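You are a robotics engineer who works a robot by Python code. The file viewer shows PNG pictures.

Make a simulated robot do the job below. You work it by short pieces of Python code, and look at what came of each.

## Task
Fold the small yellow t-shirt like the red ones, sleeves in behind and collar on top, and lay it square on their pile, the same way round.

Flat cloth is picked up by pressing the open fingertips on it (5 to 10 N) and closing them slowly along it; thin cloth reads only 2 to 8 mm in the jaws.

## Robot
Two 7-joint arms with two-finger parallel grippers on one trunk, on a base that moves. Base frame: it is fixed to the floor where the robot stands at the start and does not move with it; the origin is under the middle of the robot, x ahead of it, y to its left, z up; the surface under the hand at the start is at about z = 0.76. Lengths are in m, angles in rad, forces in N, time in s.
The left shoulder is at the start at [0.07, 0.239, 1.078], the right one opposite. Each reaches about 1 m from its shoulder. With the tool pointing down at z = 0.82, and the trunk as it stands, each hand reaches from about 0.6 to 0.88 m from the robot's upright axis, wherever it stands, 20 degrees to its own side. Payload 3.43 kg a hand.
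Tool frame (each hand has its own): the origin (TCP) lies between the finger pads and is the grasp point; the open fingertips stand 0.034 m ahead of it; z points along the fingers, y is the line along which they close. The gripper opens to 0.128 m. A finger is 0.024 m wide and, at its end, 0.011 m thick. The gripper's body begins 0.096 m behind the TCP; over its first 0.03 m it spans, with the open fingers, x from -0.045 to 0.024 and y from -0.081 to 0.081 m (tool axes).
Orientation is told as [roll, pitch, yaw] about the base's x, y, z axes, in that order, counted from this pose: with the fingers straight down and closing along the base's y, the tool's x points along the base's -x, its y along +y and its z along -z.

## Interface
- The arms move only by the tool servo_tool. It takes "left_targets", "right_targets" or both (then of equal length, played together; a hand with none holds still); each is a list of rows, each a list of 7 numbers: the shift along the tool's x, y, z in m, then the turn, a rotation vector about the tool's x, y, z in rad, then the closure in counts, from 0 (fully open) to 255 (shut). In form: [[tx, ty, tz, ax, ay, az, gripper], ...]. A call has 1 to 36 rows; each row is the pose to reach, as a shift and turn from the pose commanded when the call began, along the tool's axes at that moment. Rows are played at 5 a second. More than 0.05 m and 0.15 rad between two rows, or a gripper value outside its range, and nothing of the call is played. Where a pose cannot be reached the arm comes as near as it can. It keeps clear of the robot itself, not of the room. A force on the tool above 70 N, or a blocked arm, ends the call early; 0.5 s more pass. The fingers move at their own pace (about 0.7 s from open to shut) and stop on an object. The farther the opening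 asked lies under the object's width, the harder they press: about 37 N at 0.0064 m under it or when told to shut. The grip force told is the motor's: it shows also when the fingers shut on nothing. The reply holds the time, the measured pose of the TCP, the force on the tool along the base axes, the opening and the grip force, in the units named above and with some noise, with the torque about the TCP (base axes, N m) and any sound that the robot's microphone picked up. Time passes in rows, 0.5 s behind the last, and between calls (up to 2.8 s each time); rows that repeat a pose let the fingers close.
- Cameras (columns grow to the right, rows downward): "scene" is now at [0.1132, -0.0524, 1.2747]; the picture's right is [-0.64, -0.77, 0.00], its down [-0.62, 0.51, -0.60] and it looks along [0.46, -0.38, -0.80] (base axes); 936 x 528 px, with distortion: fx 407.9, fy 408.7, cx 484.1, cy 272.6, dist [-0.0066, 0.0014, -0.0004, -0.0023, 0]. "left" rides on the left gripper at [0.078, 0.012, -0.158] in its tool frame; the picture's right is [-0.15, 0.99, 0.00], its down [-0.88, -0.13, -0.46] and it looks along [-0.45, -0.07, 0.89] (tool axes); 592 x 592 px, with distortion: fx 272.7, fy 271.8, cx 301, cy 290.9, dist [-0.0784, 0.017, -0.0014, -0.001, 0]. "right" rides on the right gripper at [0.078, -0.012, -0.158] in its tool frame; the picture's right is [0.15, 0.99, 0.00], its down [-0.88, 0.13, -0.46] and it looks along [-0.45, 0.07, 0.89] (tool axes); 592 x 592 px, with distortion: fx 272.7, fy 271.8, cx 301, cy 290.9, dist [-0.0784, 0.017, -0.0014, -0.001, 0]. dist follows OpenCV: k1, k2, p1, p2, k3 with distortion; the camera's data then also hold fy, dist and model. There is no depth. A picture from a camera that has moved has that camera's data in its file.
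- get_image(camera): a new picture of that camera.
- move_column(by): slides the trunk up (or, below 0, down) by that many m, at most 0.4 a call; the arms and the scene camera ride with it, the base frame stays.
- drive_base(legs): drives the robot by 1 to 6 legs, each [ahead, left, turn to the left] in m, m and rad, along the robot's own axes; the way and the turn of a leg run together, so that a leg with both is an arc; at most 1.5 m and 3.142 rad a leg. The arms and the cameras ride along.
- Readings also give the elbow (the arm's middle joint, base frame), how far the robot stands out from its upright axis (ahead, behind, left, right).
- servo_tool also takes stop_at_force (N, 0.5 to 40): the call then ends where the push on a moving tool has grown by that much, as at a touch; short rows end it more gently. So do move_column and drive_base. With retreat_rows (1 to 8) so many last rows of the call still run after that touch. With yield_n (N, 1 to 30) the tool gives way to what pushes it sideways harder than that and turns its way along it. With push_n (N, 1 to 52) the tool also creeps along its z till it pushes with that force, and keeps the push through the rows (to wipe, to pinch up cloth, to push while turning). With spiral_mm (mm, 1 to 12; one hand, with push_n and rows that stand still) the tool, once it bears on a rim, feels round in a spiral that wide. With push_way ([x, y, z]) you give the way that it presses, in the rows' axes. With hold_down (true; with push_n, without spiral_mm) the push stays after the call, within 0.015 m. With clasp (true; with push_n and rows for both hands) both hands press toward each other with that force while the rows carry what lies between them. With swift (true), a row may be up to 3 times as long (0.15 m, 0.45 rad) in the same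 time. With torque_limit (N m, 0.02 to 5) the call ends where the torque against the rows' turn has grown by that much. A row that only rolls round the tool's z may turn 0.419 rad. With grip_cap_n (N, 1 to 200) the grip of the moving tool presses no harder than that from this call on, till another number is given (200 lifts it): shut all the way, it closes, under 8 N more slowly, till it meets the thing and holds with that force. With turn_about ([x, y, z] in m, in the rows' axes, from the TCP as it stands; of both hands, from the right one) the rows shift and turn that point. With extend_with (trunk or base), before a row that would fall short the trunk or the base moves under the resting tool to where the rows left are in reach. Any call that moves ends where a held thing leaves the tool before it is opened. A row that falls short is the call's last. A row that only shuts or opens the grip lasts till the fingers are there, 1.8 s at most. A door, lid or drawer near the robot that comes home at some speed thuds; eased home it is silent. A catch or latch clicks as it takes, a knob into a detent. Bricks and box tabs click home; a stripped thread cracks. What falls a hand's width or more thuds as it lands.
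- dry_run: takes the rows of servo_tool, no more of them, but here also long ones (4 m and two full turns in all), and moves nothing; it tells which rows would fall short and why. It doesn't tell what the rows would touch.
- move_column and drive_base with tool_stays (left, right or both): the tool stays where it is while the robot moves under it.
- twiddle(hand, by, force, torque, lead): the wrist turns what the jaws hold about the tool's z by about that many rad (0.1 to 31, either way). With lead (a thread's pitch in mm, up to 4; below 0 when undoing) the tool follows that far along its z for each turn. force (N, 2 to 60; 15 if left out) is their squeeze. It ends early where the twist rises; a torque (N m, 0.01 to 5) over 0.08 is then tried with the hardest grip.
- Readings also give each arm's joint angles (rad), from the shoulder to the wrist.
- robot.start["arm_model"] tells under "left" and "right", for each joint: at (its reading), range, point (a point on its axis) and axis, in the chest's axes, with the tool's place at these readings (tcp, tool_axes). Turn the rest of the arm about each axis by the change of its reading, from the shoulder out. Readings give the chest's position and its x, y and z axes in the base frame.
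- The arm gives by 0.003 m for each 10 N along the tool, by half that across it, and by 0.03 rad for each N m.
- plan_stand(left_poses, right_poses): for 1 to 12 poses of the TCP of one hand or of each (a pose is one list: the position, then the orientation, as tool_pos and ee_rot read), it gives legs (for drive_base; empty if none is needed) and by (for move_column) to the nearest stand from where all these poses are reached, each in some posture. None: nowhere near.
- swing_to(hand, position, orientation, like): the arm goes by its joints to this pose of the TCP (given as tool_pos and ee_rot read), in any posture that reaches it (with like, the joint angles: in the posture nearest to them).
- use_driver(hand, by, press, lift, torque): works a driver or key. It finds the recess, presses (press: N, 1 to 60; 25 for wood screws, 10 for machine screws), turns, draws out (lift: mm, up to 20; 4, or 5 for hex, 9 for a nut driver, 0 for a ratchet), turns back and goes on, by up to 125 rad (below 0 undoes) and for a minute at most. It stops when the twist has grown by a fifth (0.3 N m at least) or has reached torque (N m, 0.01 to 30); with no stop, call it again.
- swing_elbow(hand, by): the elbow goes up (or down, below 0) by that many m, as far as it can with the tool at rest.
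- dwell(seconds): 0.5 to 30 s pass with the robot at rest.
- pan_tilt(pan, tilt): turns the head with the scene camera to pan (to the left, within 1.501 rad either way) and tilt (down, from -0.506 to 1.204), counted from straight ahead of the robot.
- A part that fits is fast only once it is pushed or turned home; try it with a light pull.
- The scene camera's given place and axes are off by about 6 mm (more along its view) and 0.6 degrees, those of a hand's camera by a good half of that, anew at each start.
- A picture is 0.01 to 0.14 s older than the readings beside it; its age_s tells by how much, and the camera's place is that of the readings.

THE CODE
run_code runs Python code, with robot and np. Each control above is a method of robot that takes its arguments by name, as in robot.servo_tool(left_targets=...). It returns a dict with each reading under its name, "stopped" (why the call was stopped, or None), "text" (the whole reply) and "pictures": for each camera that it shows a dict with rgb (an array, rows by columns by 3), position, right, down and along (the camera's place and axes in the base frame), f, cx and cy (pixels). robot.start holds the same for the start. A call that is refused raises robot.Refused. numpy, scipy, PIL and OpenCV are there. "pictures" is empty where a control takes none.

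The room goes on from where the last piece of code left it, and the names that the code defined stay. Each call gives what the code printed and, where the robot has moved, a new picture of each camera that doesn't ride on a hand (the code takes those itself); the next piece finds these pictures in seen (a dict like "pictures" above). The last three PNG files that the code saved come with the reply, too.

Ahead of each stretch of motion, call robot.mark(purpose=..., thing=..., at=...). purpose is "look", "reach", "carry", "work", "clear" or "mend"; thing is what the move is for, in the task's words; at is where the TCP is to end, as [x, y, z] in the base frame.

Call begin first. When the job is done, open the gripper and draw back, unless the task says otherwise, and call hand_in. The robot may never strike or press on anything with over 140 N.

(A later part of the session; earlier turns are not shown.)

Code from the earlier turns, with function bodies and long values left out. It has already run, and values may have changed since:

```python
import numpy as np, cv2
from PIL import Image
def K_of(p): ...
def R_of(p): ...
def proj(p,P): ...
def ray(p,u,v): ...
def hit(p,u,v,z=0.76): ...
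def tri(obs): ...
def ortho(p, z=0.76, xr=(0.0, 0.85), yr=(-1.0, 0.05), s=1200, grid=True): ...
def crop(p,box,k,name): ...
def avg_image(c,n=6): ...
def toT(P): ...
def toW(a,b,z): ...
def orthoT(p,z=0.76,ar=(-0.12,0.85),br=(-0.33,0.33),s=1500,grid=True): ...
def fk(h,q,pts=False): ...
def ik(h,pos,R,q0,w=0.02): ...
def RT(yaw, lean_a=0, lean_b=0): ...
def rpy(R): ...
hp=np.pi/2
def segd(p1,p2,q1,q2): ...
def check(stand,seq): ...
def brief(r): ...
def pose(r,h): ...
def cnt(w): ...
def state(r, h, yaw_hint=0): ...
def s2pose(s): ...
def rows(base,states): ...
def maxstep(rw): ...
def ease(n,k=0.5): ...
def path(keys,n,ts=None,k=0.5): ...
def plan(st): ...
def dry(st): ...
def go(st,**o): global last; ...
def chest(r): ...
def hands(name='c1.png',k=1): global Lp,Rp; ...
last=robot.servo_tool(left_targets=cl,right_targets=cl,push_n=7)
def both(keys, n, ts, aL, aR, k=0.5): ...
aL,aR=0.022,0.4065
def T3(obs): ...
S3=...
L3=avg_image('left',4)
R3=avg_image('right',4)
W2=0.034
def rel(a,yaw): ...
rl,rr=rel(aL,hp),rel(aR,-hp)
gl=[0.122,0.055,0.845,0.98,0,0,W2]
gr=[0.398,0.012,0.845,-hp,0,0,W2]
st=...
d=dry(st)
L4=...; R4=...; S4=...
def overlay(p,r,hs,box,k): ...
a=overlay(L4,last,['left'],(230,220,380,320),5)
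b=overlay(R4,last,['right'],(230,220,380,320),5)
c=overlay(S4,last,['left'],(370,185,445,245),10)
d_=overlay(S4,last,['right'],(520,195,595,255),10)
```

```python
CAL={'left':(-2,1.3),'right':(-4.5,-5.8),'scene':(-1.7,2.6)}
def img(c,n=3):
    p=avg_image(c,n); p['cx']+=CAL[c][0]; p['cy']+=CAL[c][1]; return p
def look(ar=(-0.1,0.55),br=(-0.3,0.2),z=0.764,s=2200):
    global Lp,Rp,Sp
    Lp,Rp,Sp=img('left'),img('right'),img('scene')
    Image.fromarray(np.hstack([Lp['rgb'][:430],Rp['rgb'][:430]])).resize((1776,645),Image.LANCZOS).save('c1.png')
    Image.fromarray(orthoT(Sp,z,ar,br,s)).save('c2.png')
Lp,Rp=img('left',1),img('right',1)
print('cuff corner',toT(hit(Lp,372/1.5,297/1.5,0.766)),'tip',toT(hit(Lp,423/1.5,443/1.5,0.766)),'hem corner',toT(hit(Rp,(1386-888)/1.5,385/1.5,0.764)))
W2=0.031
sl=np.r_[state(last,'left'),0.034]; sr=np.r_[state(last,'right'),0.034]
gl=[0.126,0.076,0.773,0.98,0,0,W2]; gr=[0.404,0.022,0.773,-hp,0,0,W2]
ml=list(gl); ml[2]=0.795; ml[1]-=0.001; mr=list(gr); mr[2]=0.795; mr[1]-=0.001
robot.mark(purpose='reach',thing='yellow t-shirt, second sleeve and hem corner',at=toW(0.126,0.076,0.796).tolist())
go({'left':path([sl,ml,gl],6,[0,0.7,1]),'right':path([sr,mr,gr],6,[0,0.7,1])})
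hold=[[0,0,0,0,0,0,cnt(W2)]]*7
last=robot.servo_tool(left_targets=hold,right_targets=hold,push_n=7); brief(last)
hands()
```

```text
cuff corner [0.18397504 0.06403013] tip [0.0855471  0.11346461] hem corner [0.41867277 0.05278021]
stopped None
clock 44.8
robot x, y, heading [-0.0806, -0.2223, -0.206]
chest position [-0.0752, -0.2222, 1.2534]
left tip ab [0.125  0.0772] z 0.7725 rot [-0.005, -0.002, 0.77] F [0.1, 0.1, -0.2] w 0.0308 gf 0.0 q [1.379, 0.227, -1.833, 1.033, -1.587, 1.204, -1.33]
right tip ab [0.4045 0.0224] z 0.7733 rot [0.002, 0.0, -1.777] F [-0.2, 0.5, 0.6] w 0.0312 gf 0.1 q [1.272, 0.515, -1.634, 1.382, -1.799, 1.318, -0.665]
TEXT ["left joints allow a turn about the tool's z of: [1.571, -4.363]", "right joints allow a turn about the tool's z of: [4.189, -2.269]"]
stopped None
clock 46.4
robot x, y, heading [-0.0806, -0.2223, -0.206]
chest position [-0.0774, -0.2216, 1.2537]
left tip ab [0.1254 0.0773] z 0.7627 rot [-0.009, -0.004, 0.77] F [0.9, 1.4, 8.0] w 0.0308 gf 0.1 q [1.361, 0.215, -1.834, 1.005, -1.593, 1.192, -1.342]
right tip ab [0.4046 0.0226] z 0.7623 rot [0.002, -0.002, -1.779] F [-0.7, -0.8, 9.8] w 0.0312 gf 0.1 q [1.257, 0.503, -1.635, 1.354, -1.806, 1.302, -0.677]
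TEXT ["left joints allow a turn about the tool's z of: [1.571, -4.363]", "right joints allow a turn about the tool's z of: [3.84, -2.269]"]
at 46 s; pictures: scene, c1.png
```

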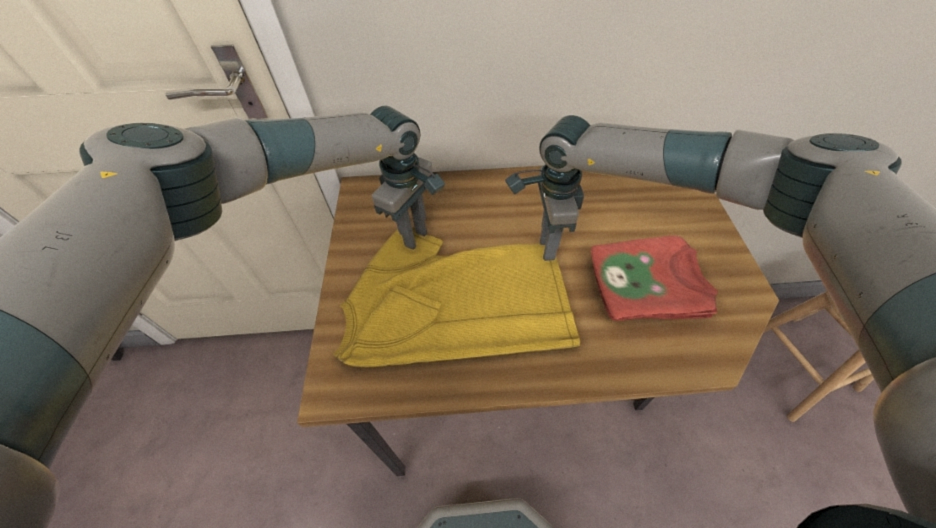

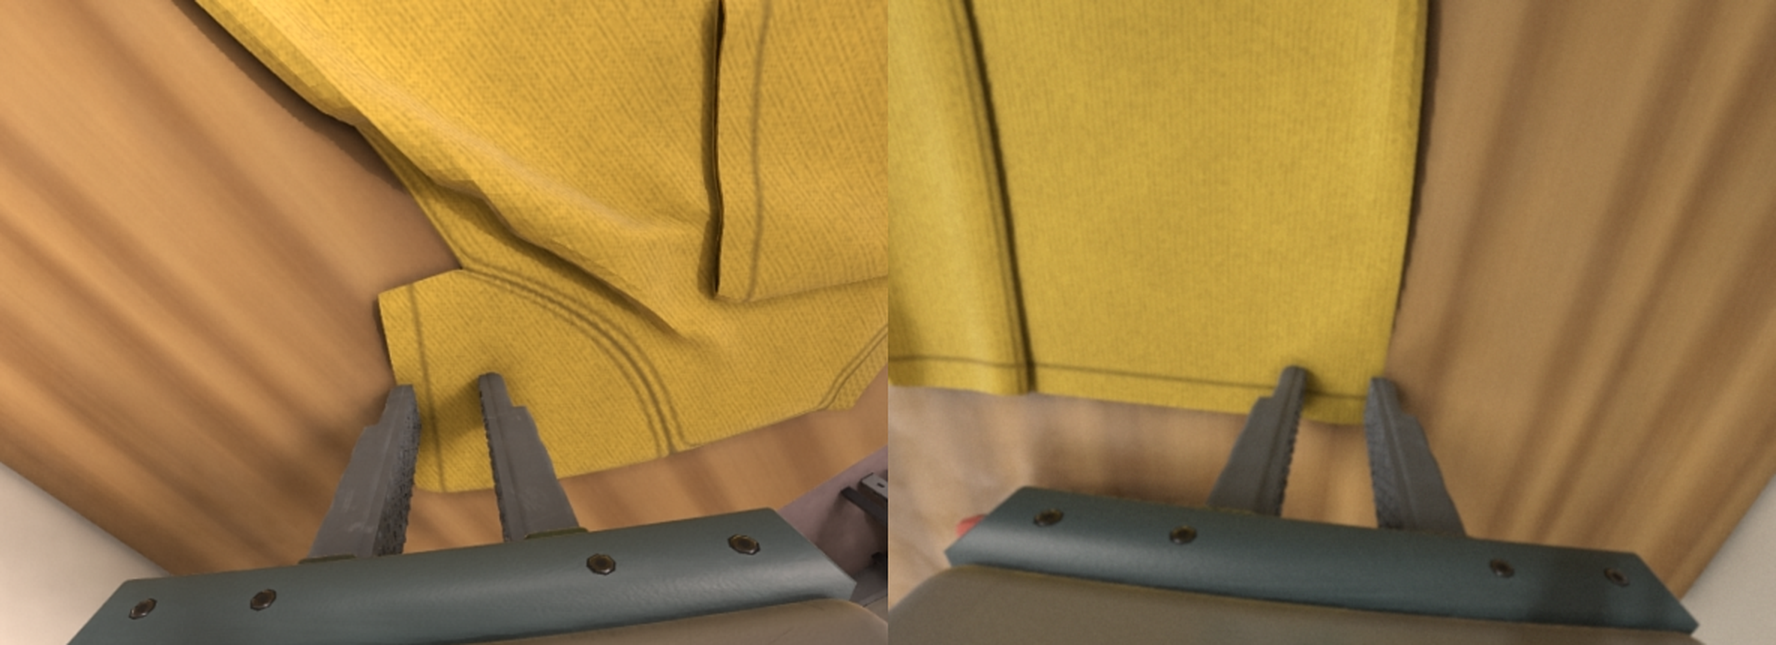

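```python
robot.mark(purpose='work',thing='yellow t-shirt, pinch cuff and hem corner',at=list(last['left_tool_pos']))
cl=[[0,0,0,0,0,0,cnt(w)] for w in np.linspace(W2,0,8)[1:]]+[[0,0,0,0,0,0,255]]*2
last=robot.servo_tool(left_targets=cl,right_targets=cl,push_n=7); brief(last)
look()
```

```text
stopped stopped in row 6 (left hand): the held thing left the tool; the commanded pose is now the measured one
clock 49.3
robot x, y, heading [-0.0806, -0.2223, -0.206]
chest position [-0.0757, -0.222, 1.2532]
left tip ab [0.1264 0.078 ] z 0.7635 rot [-0.003, 0.002, 0.768] F [0.1, 0.4, 1.5] w 0.005 gf 2.9 q [1.363, 0.213, -1.831, 1.002, -1.587, 1.199, -1.347]
right tip ab [0.4048 0.0238] z 0.7630 rot [-0.003, 0.0, -1.782] F [-1.0, 1.1, 1.7] w 0.0056 gf 0.9 q [1.258, 0.503, -1.634, 1.353, -1.799, 1.306, -0.677]
TEXT ["left joints allow a turn about the tool's z of: [1.571, -4.363]", "right joints allow a turn about the tool's z of: [3.84, -2.269]", 'stopped in row 6 (left hand): the held thing left the tool; the commanded pose is now the measured one']
at 49 s; pictures: scene, c1.png, c2.png
```

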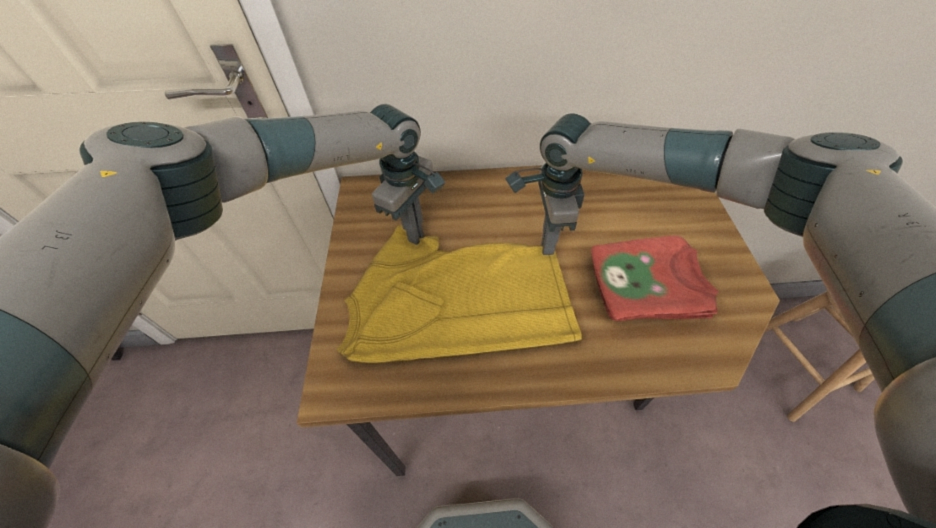

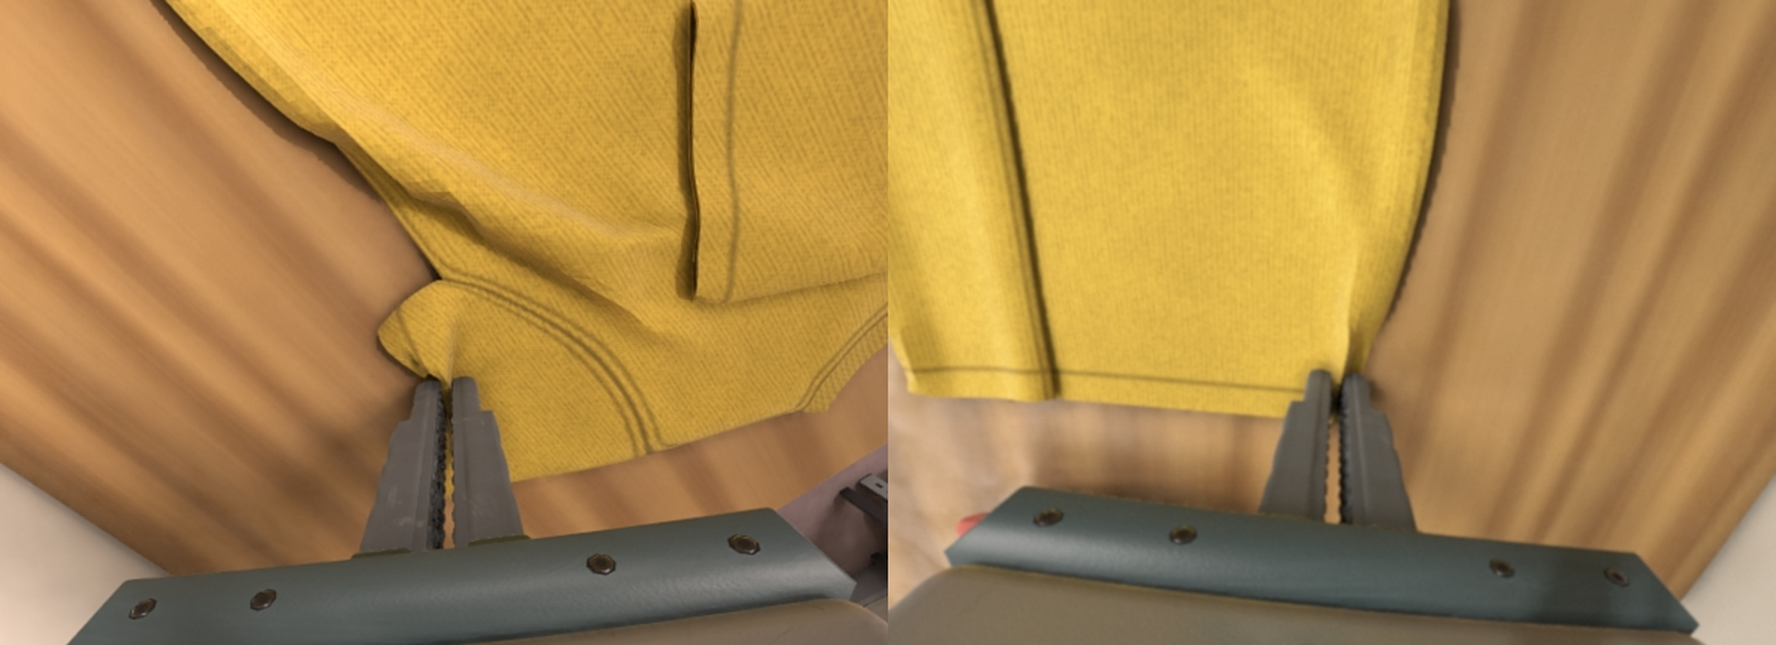

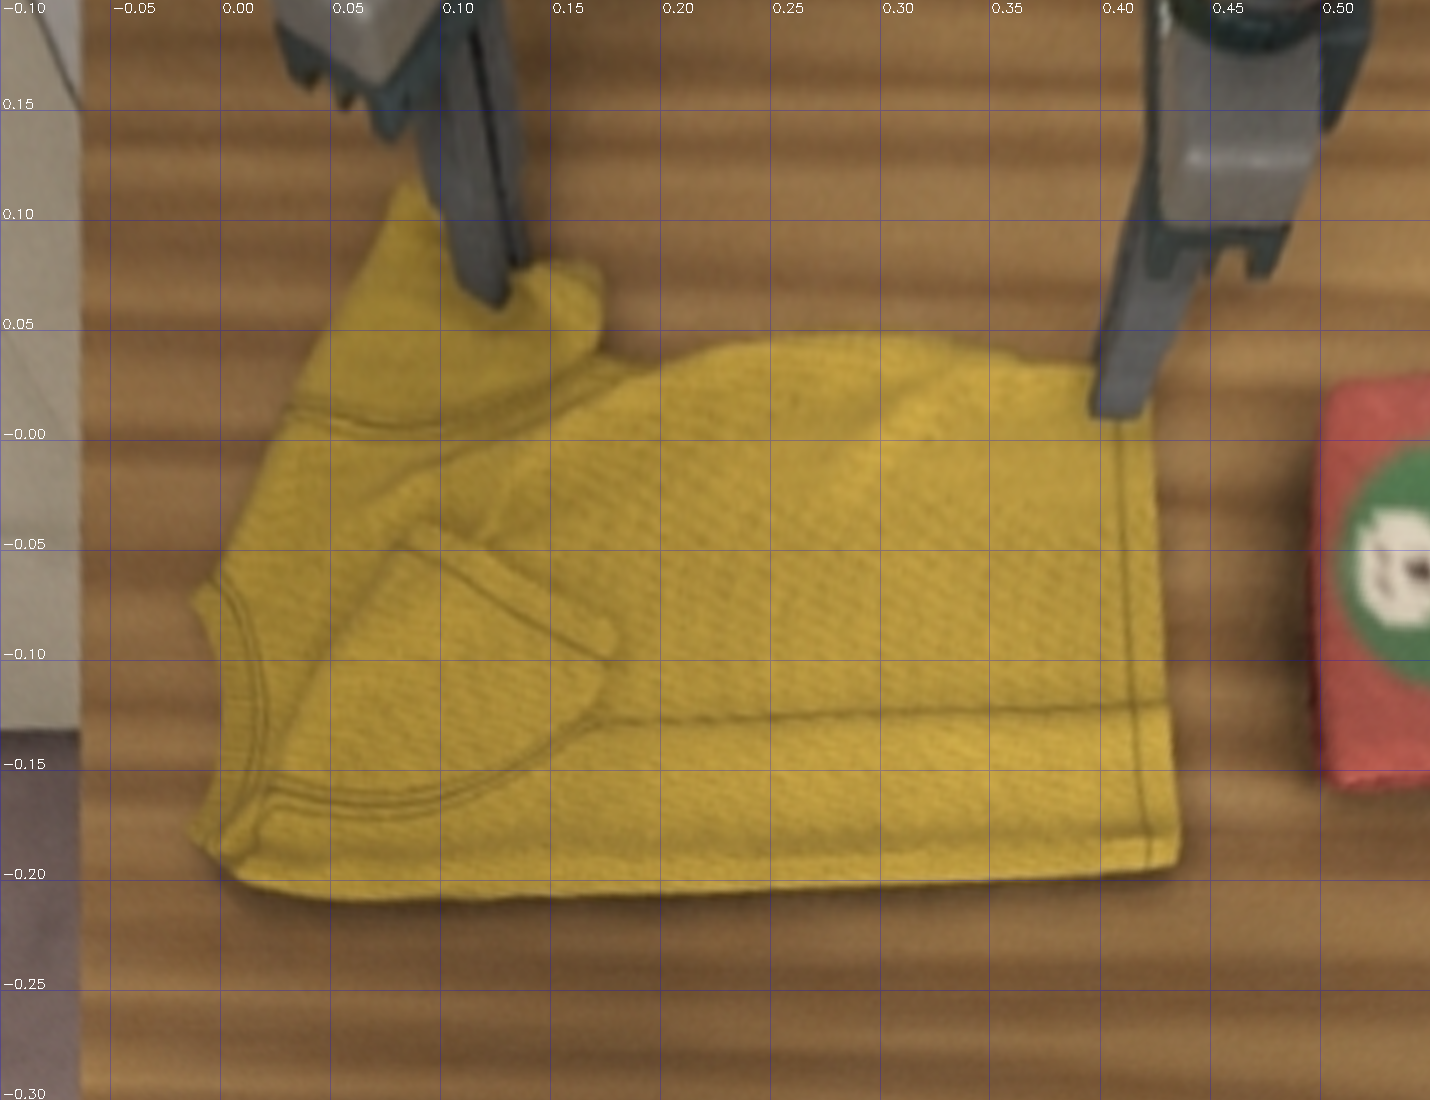

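```python
cl=[[0,0,0,0,0,0,255]]*3
last=robot.servo_tool(left_targets=cl,right_targets=cl,push_n=5); brief(last)
Lp,Rp=img('left'),img('right')
Image.fromarray(np.hstack([Lp['rgb'][150:370,200:400],Rp['rgb'][150:370,200:400]])).resize((1600,880),Image.BICUBIC).save('c1.png')
```

```text
stopped None
clock 50.8
robot x, y, heading [-0.0806, -0.2223, -0.206]
chest position [-0.0767, -0.222, 1.2534]
left tip ab [0.1262 0.0783] z 0.7631 rot [-0.003, 0.002, 0.768] F [-1.6, 0.0, 5.8] w 0.0036 gf 37.4 q [1.36, 0.209, -1.829, 0.991, -1.585, 1.201, -1.358]
right tip ab [0.4049 0.0232] z 0.7627 rot [-0.003, -0.002, -1.782] F [-0.8, -0.5, 4.9] w 0.0032 gf 36.7 q [1.257, 0.501, -1.634, 1.349, -1.799, 1.307, -0.677]
TEXT ["left joints allow a turn about the tool's z of: [1.571, -4.363]", "right joints allow a turn about the tool's z of: [3.84, -2.269]"]
at 51 s; pictures: scene, c1.png
```

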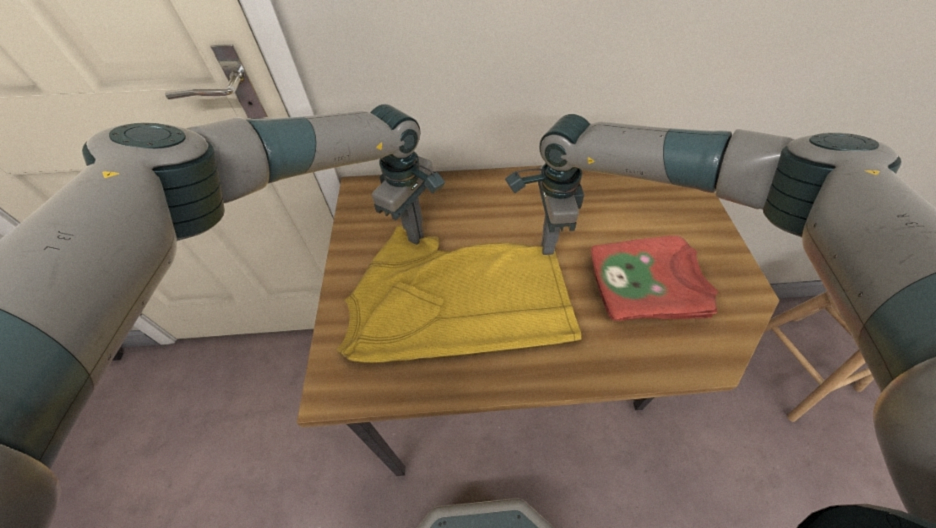

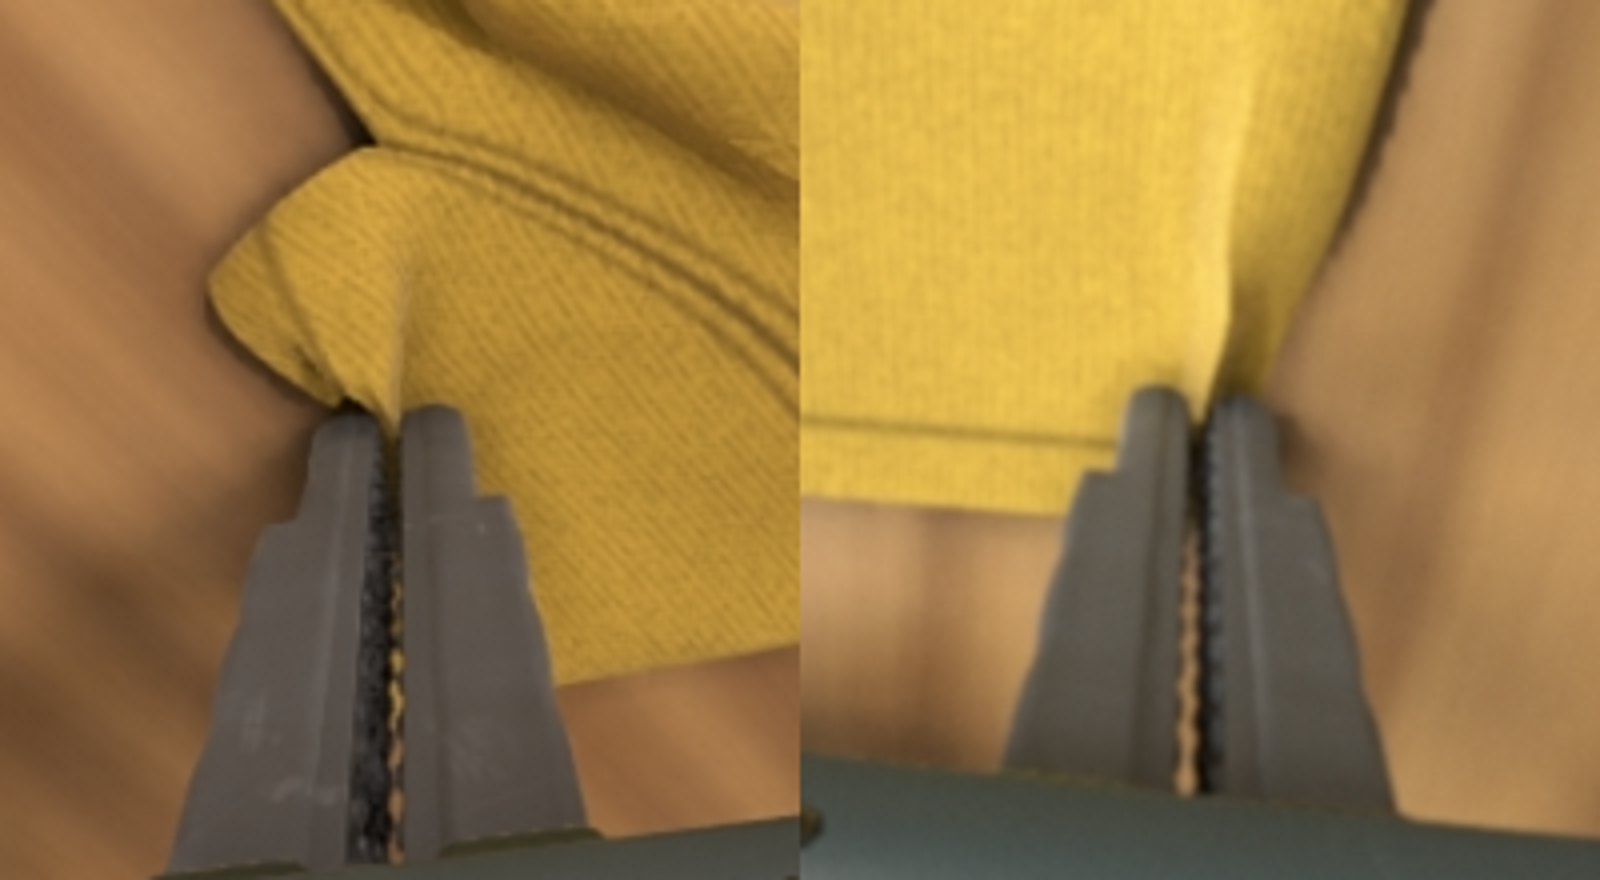

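```python
sl=np.r_[state(last,'left',1),0]; sr=np.r_[state(last,'right',-1.5),0]
Lk=[sl,[0.127,0.084,0.80,1.05,0,0,0],[0.128,0.052,0.858,1.25,0,0.03,0],[0.129,-0.025,0.898,hp,0,0.15,0]]
Rk=[sr,[0.405,0.021,0.777,-hp,0,0,0],[0.405,0.009,0.798,-hp,0,0.03,0],[0.405,-0.016,0.814,-hp,0,0.15,0]]
st={'left':path(Lk,12,[0,0.22,0.56,1],0.5),'right':path(Rk,12,[0,0.22,0.56,1],0.5)}
d=dry(st)
if 'every row' in d['text']:
    robot.mark(purpose='work',thing='yellow t-shirt, fold the second side in',at=s2pose([0.133,-0.128,0.78,1.95,0,0.5])[0].tolist())
    go(st); look()
```

```text
{'left_targets': (np.float64(0.0226), np.float64(0.073), np.float64(0.073)), 'right_targets': (np.float64(0.0081), np.float64(0.026), np.float64(0.026))}
every row is in reach
stopped None
clock 54.2
robot x, y, heading [-0.0806, -0.2223, -0.206]
chest position [-0.0759, -0.222, 1.2525]
left tip ab [ 0.1289 -0.0257] z 0.8955 rot [-0.152, 0.002, 1.361] F [0.3, 0.0, -0.4] w 0.0034 gf 37.2 q [1.595, 0.449, -1.847, 1.777, -1.761, 1.271, -0.201]
right tip ab [ 0.4043 -0.0159] z 0.8115 rot [0.15, 0.005, -1.782] F [0.3, -0.3, 0.3] w 0.0032 gf 36.9 q [1.299, 0.644, -1.639, 1.735, -1.97, 1.312, -0.412]
TEXT ["left joints allow a turn about the tool's z of: [2.793, -3.316]", "right joints allow a turn about the tool's z of: [4.014, -2.618]"]
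at 54 s; pictures: scene, c1.png, c2.png
```

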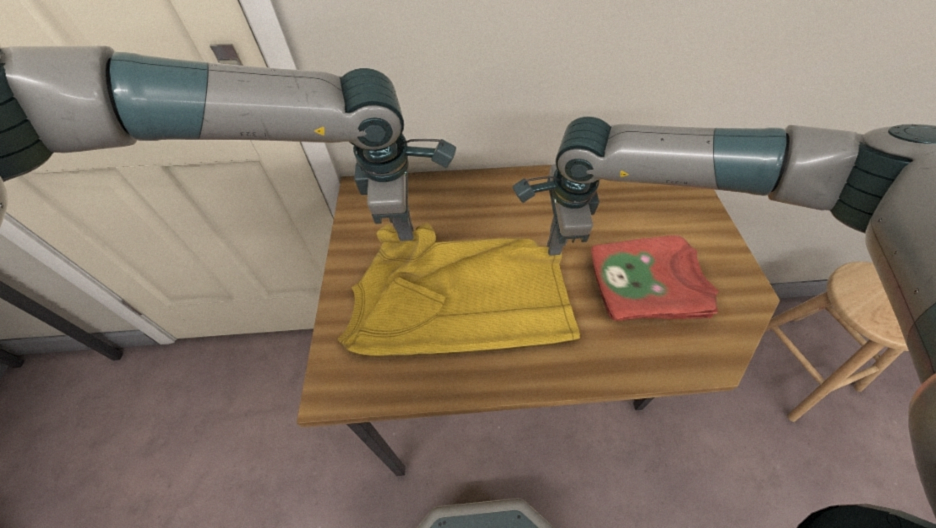

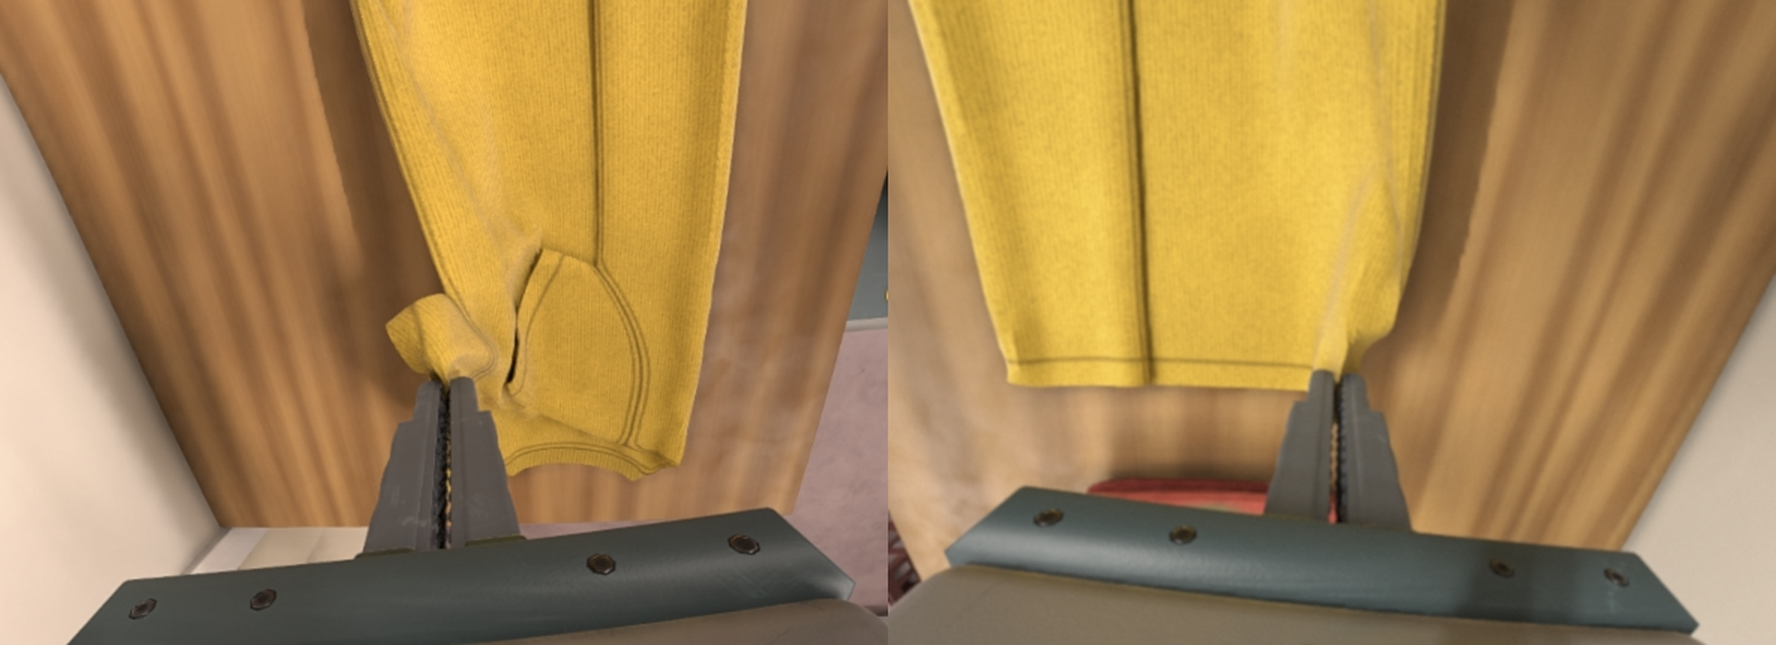

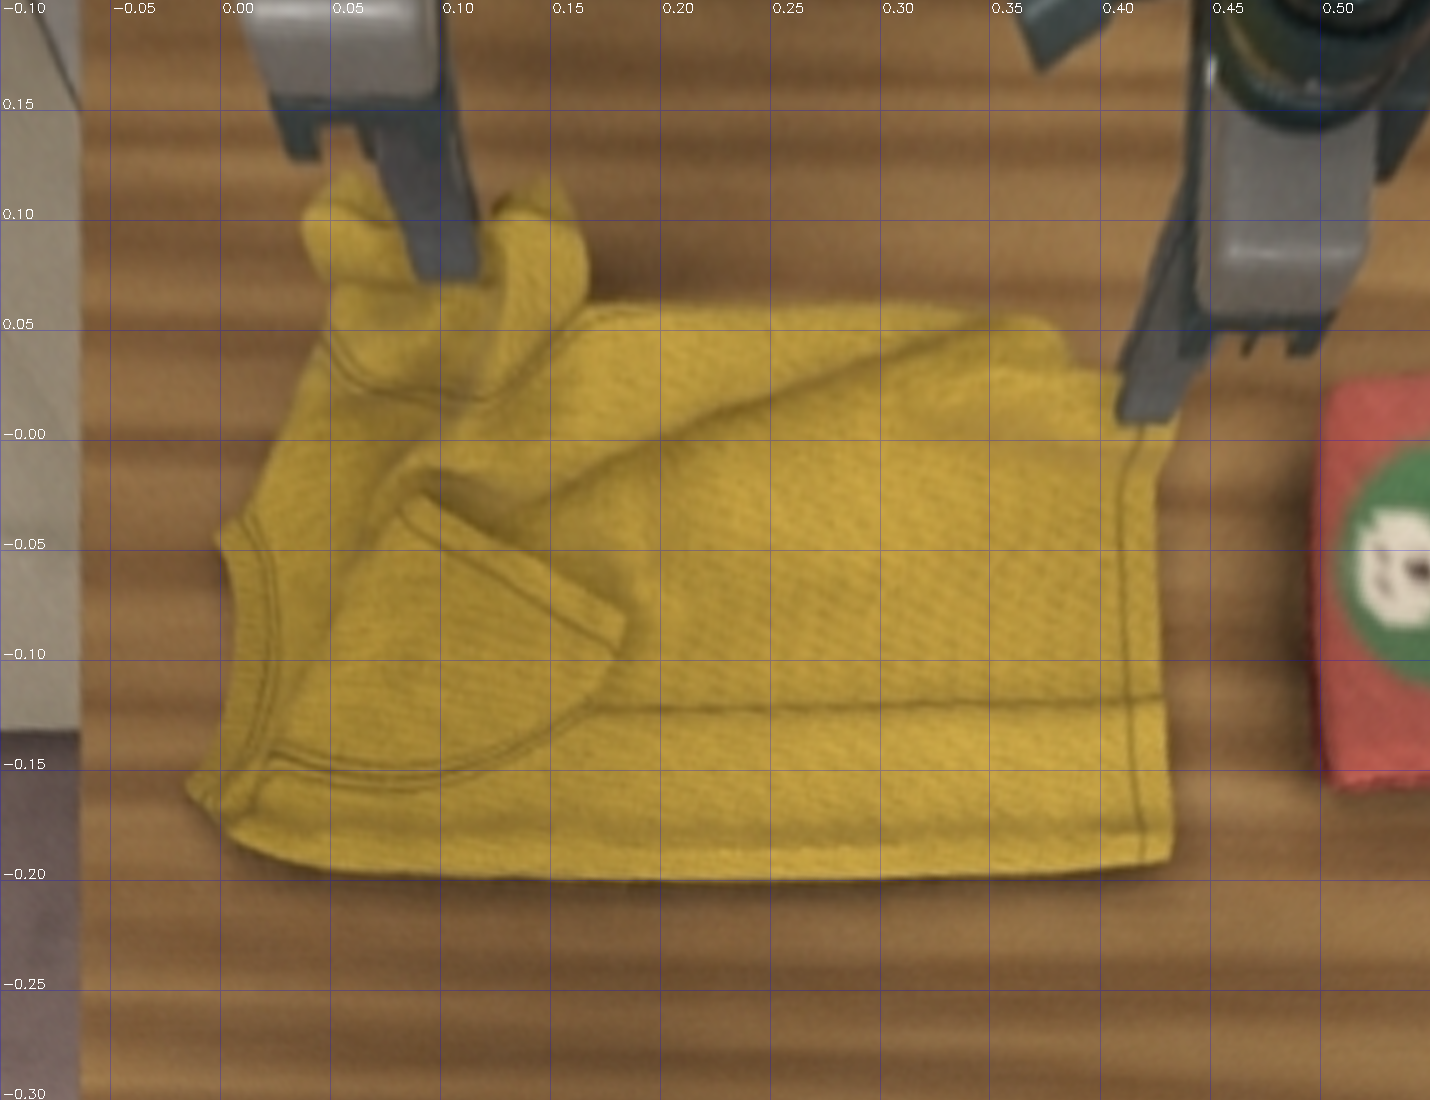

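```python
crop(Sp,(330,205,590,365),6,'c1.png'); crop(Lp,(200,0,520,340),4,'c2.png'); crop(Rp,(150,0,450,300),4,'c3.png')
```

```text
at 54 s; pictures: c1.png, c2.png, c3.png
```

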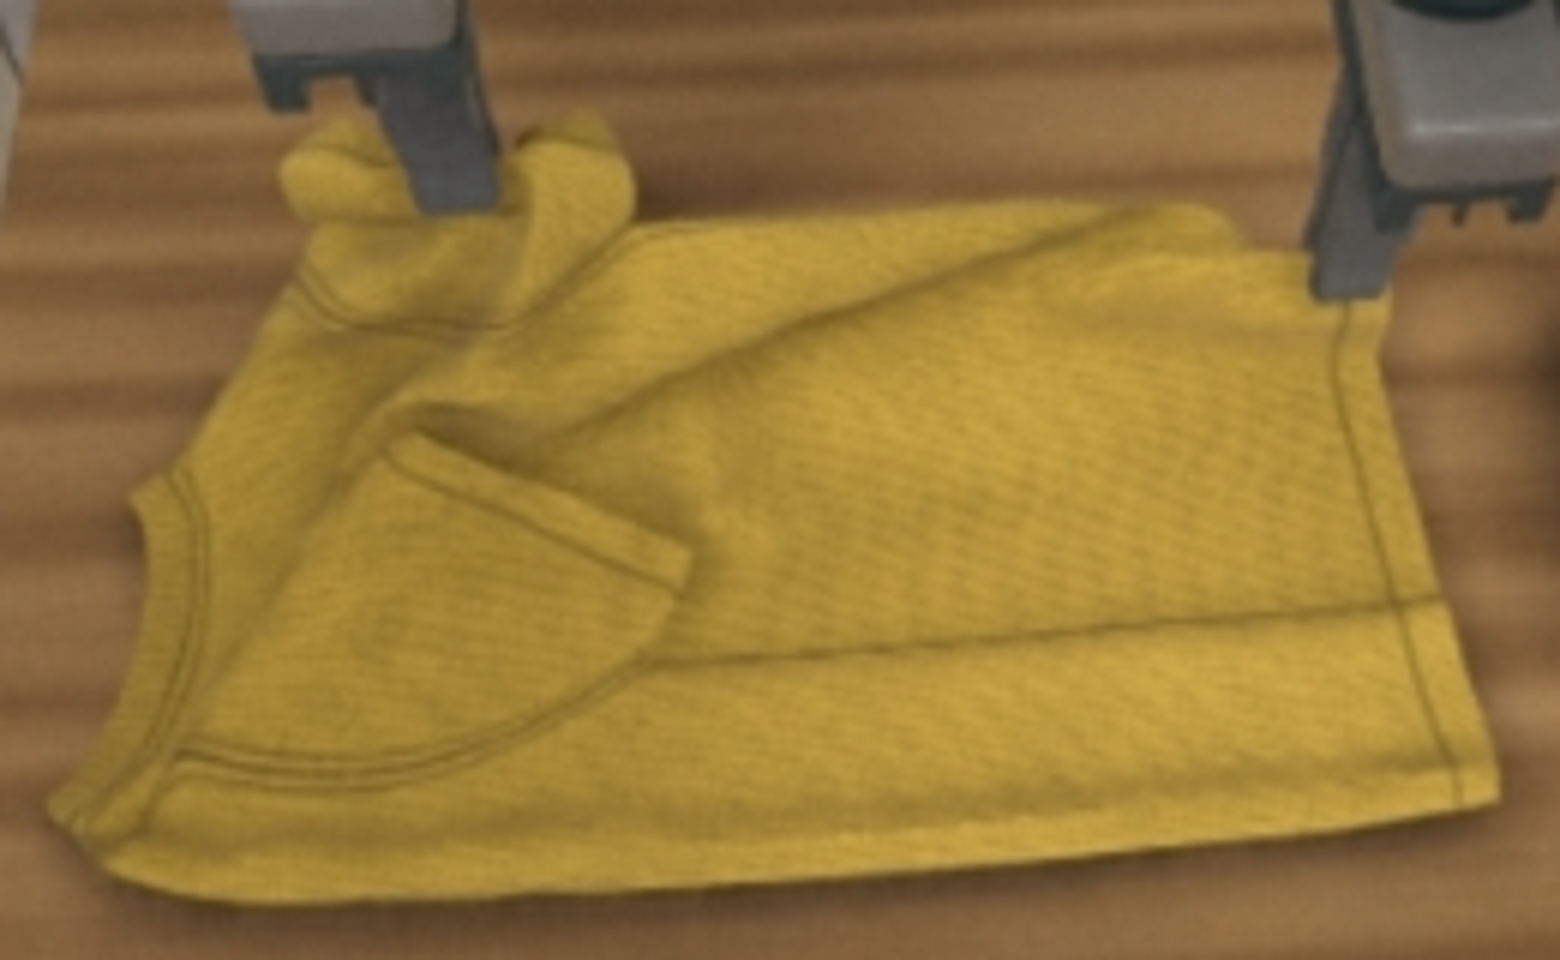

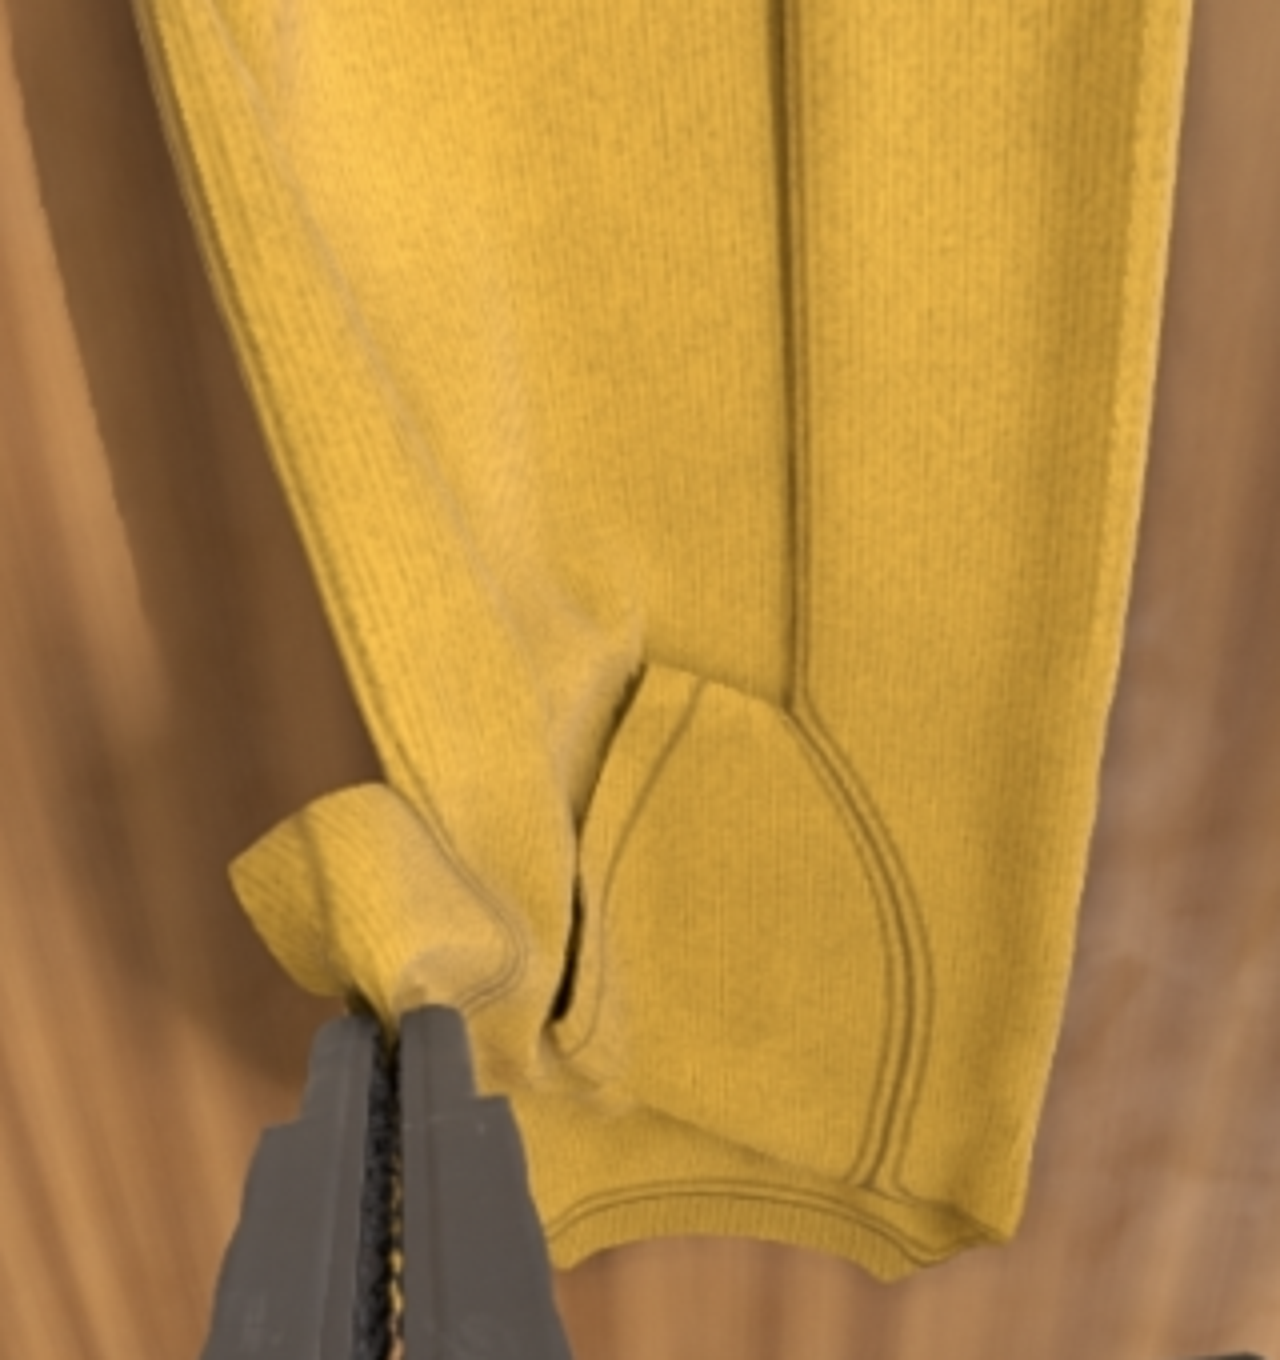

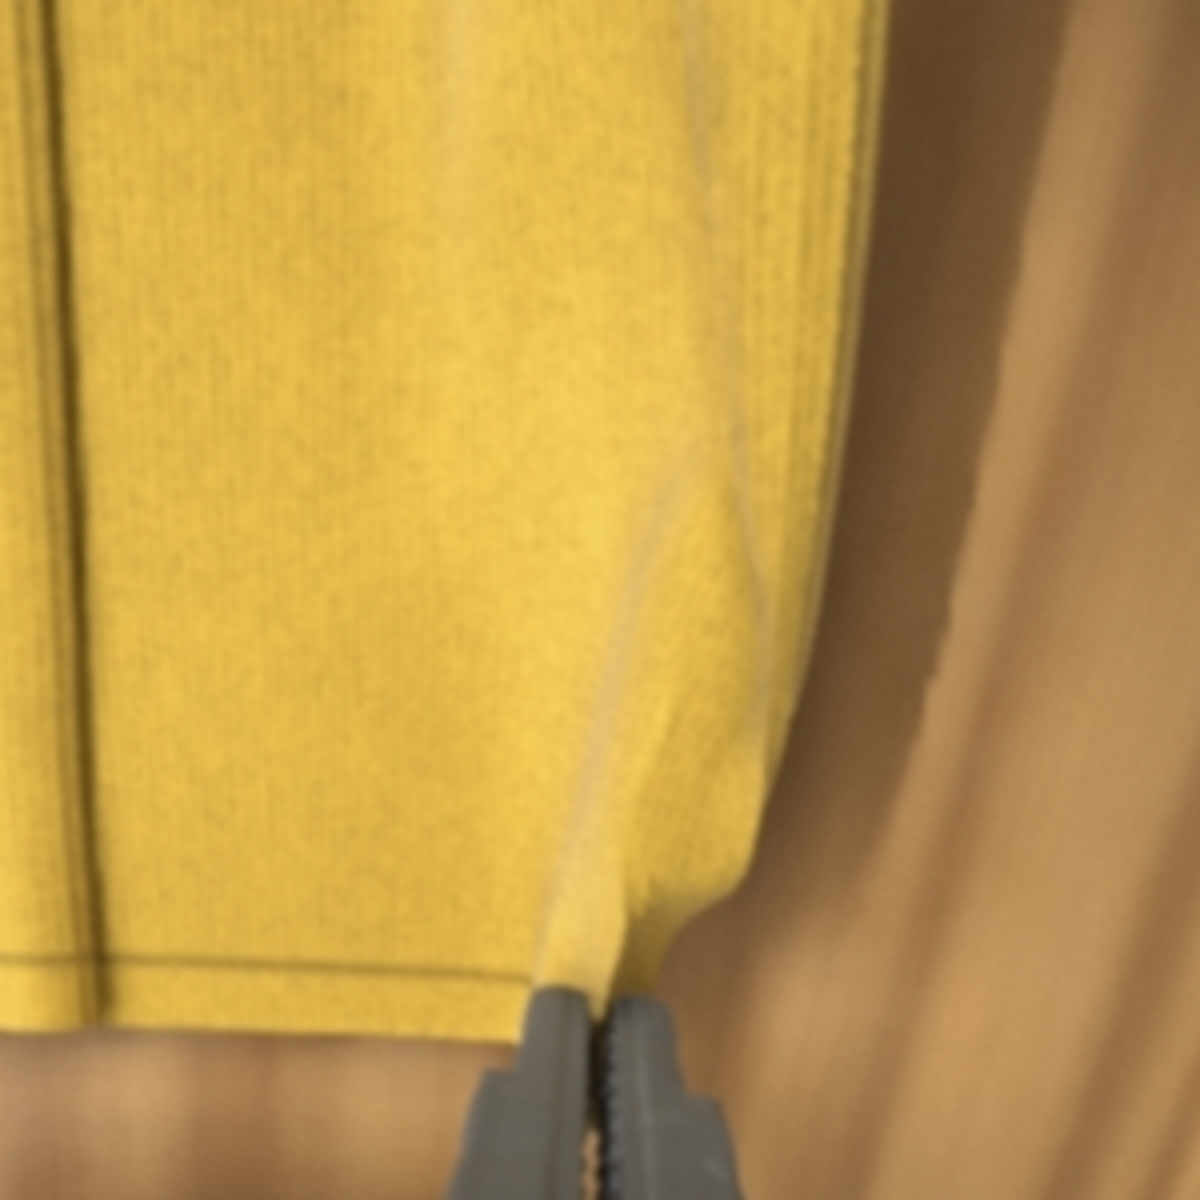

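```python
sl=np.r_[state(last,'left',1),0]; sr=np.r_[state(last,'right',-1.5),0]
Lk=[sl,[0.100,-0.045,0.888,1.62,-0.35,0.22,0]]
Rk=[sr,[0.409,-0.022,0.809,-hp,0,0.22,0]]
st={'left':path(Lk,7),'right':path(Rk,7)}
d=dry(st)
if 'every row' in d['text']:
    go(st); look()
```

```text
{'left_targets': (np.float64(0.0053), np.float64(0.065), np.float64(0.065)), 'right_targets': (np.float64(0.0018), np.float64(0.013), np.float64(0.013))}
every row is in reach
stopped None
clock 56.2
robot x, y, heading [-0.0806, -0.2223, -0.206]
chest position [-0.0759, -0.2222, 1.2525]
left tip ab [ 0.1009 -0.0453] z 0.8883 rot [-0.244, -0.335, 1.456] F [-0.4, -0.7, -0.8] w 0.0034 gf 37.0 q [1.634, 0.291, -1.972, 1.799, -1.84, 1.524, 0.033]
right tip ab [ 0.4093 -0.0222] z 0.8089 rot [0.222, -0.007, -1.777] F [0.2, 0.9, 1.0] w 0.0032 gf 37.4 q [1.283, 0.674, -1.653, 1.817, -2.077, 1.302, -0.34]
TEXT ["left joints allow a turn about the tool's z of: [2.967, -3.142]", "right joints allow a turn about the tool's z of: [4.189, -2.793]"]
at 56 s; pictures: scene, c1.png, c2.png
```

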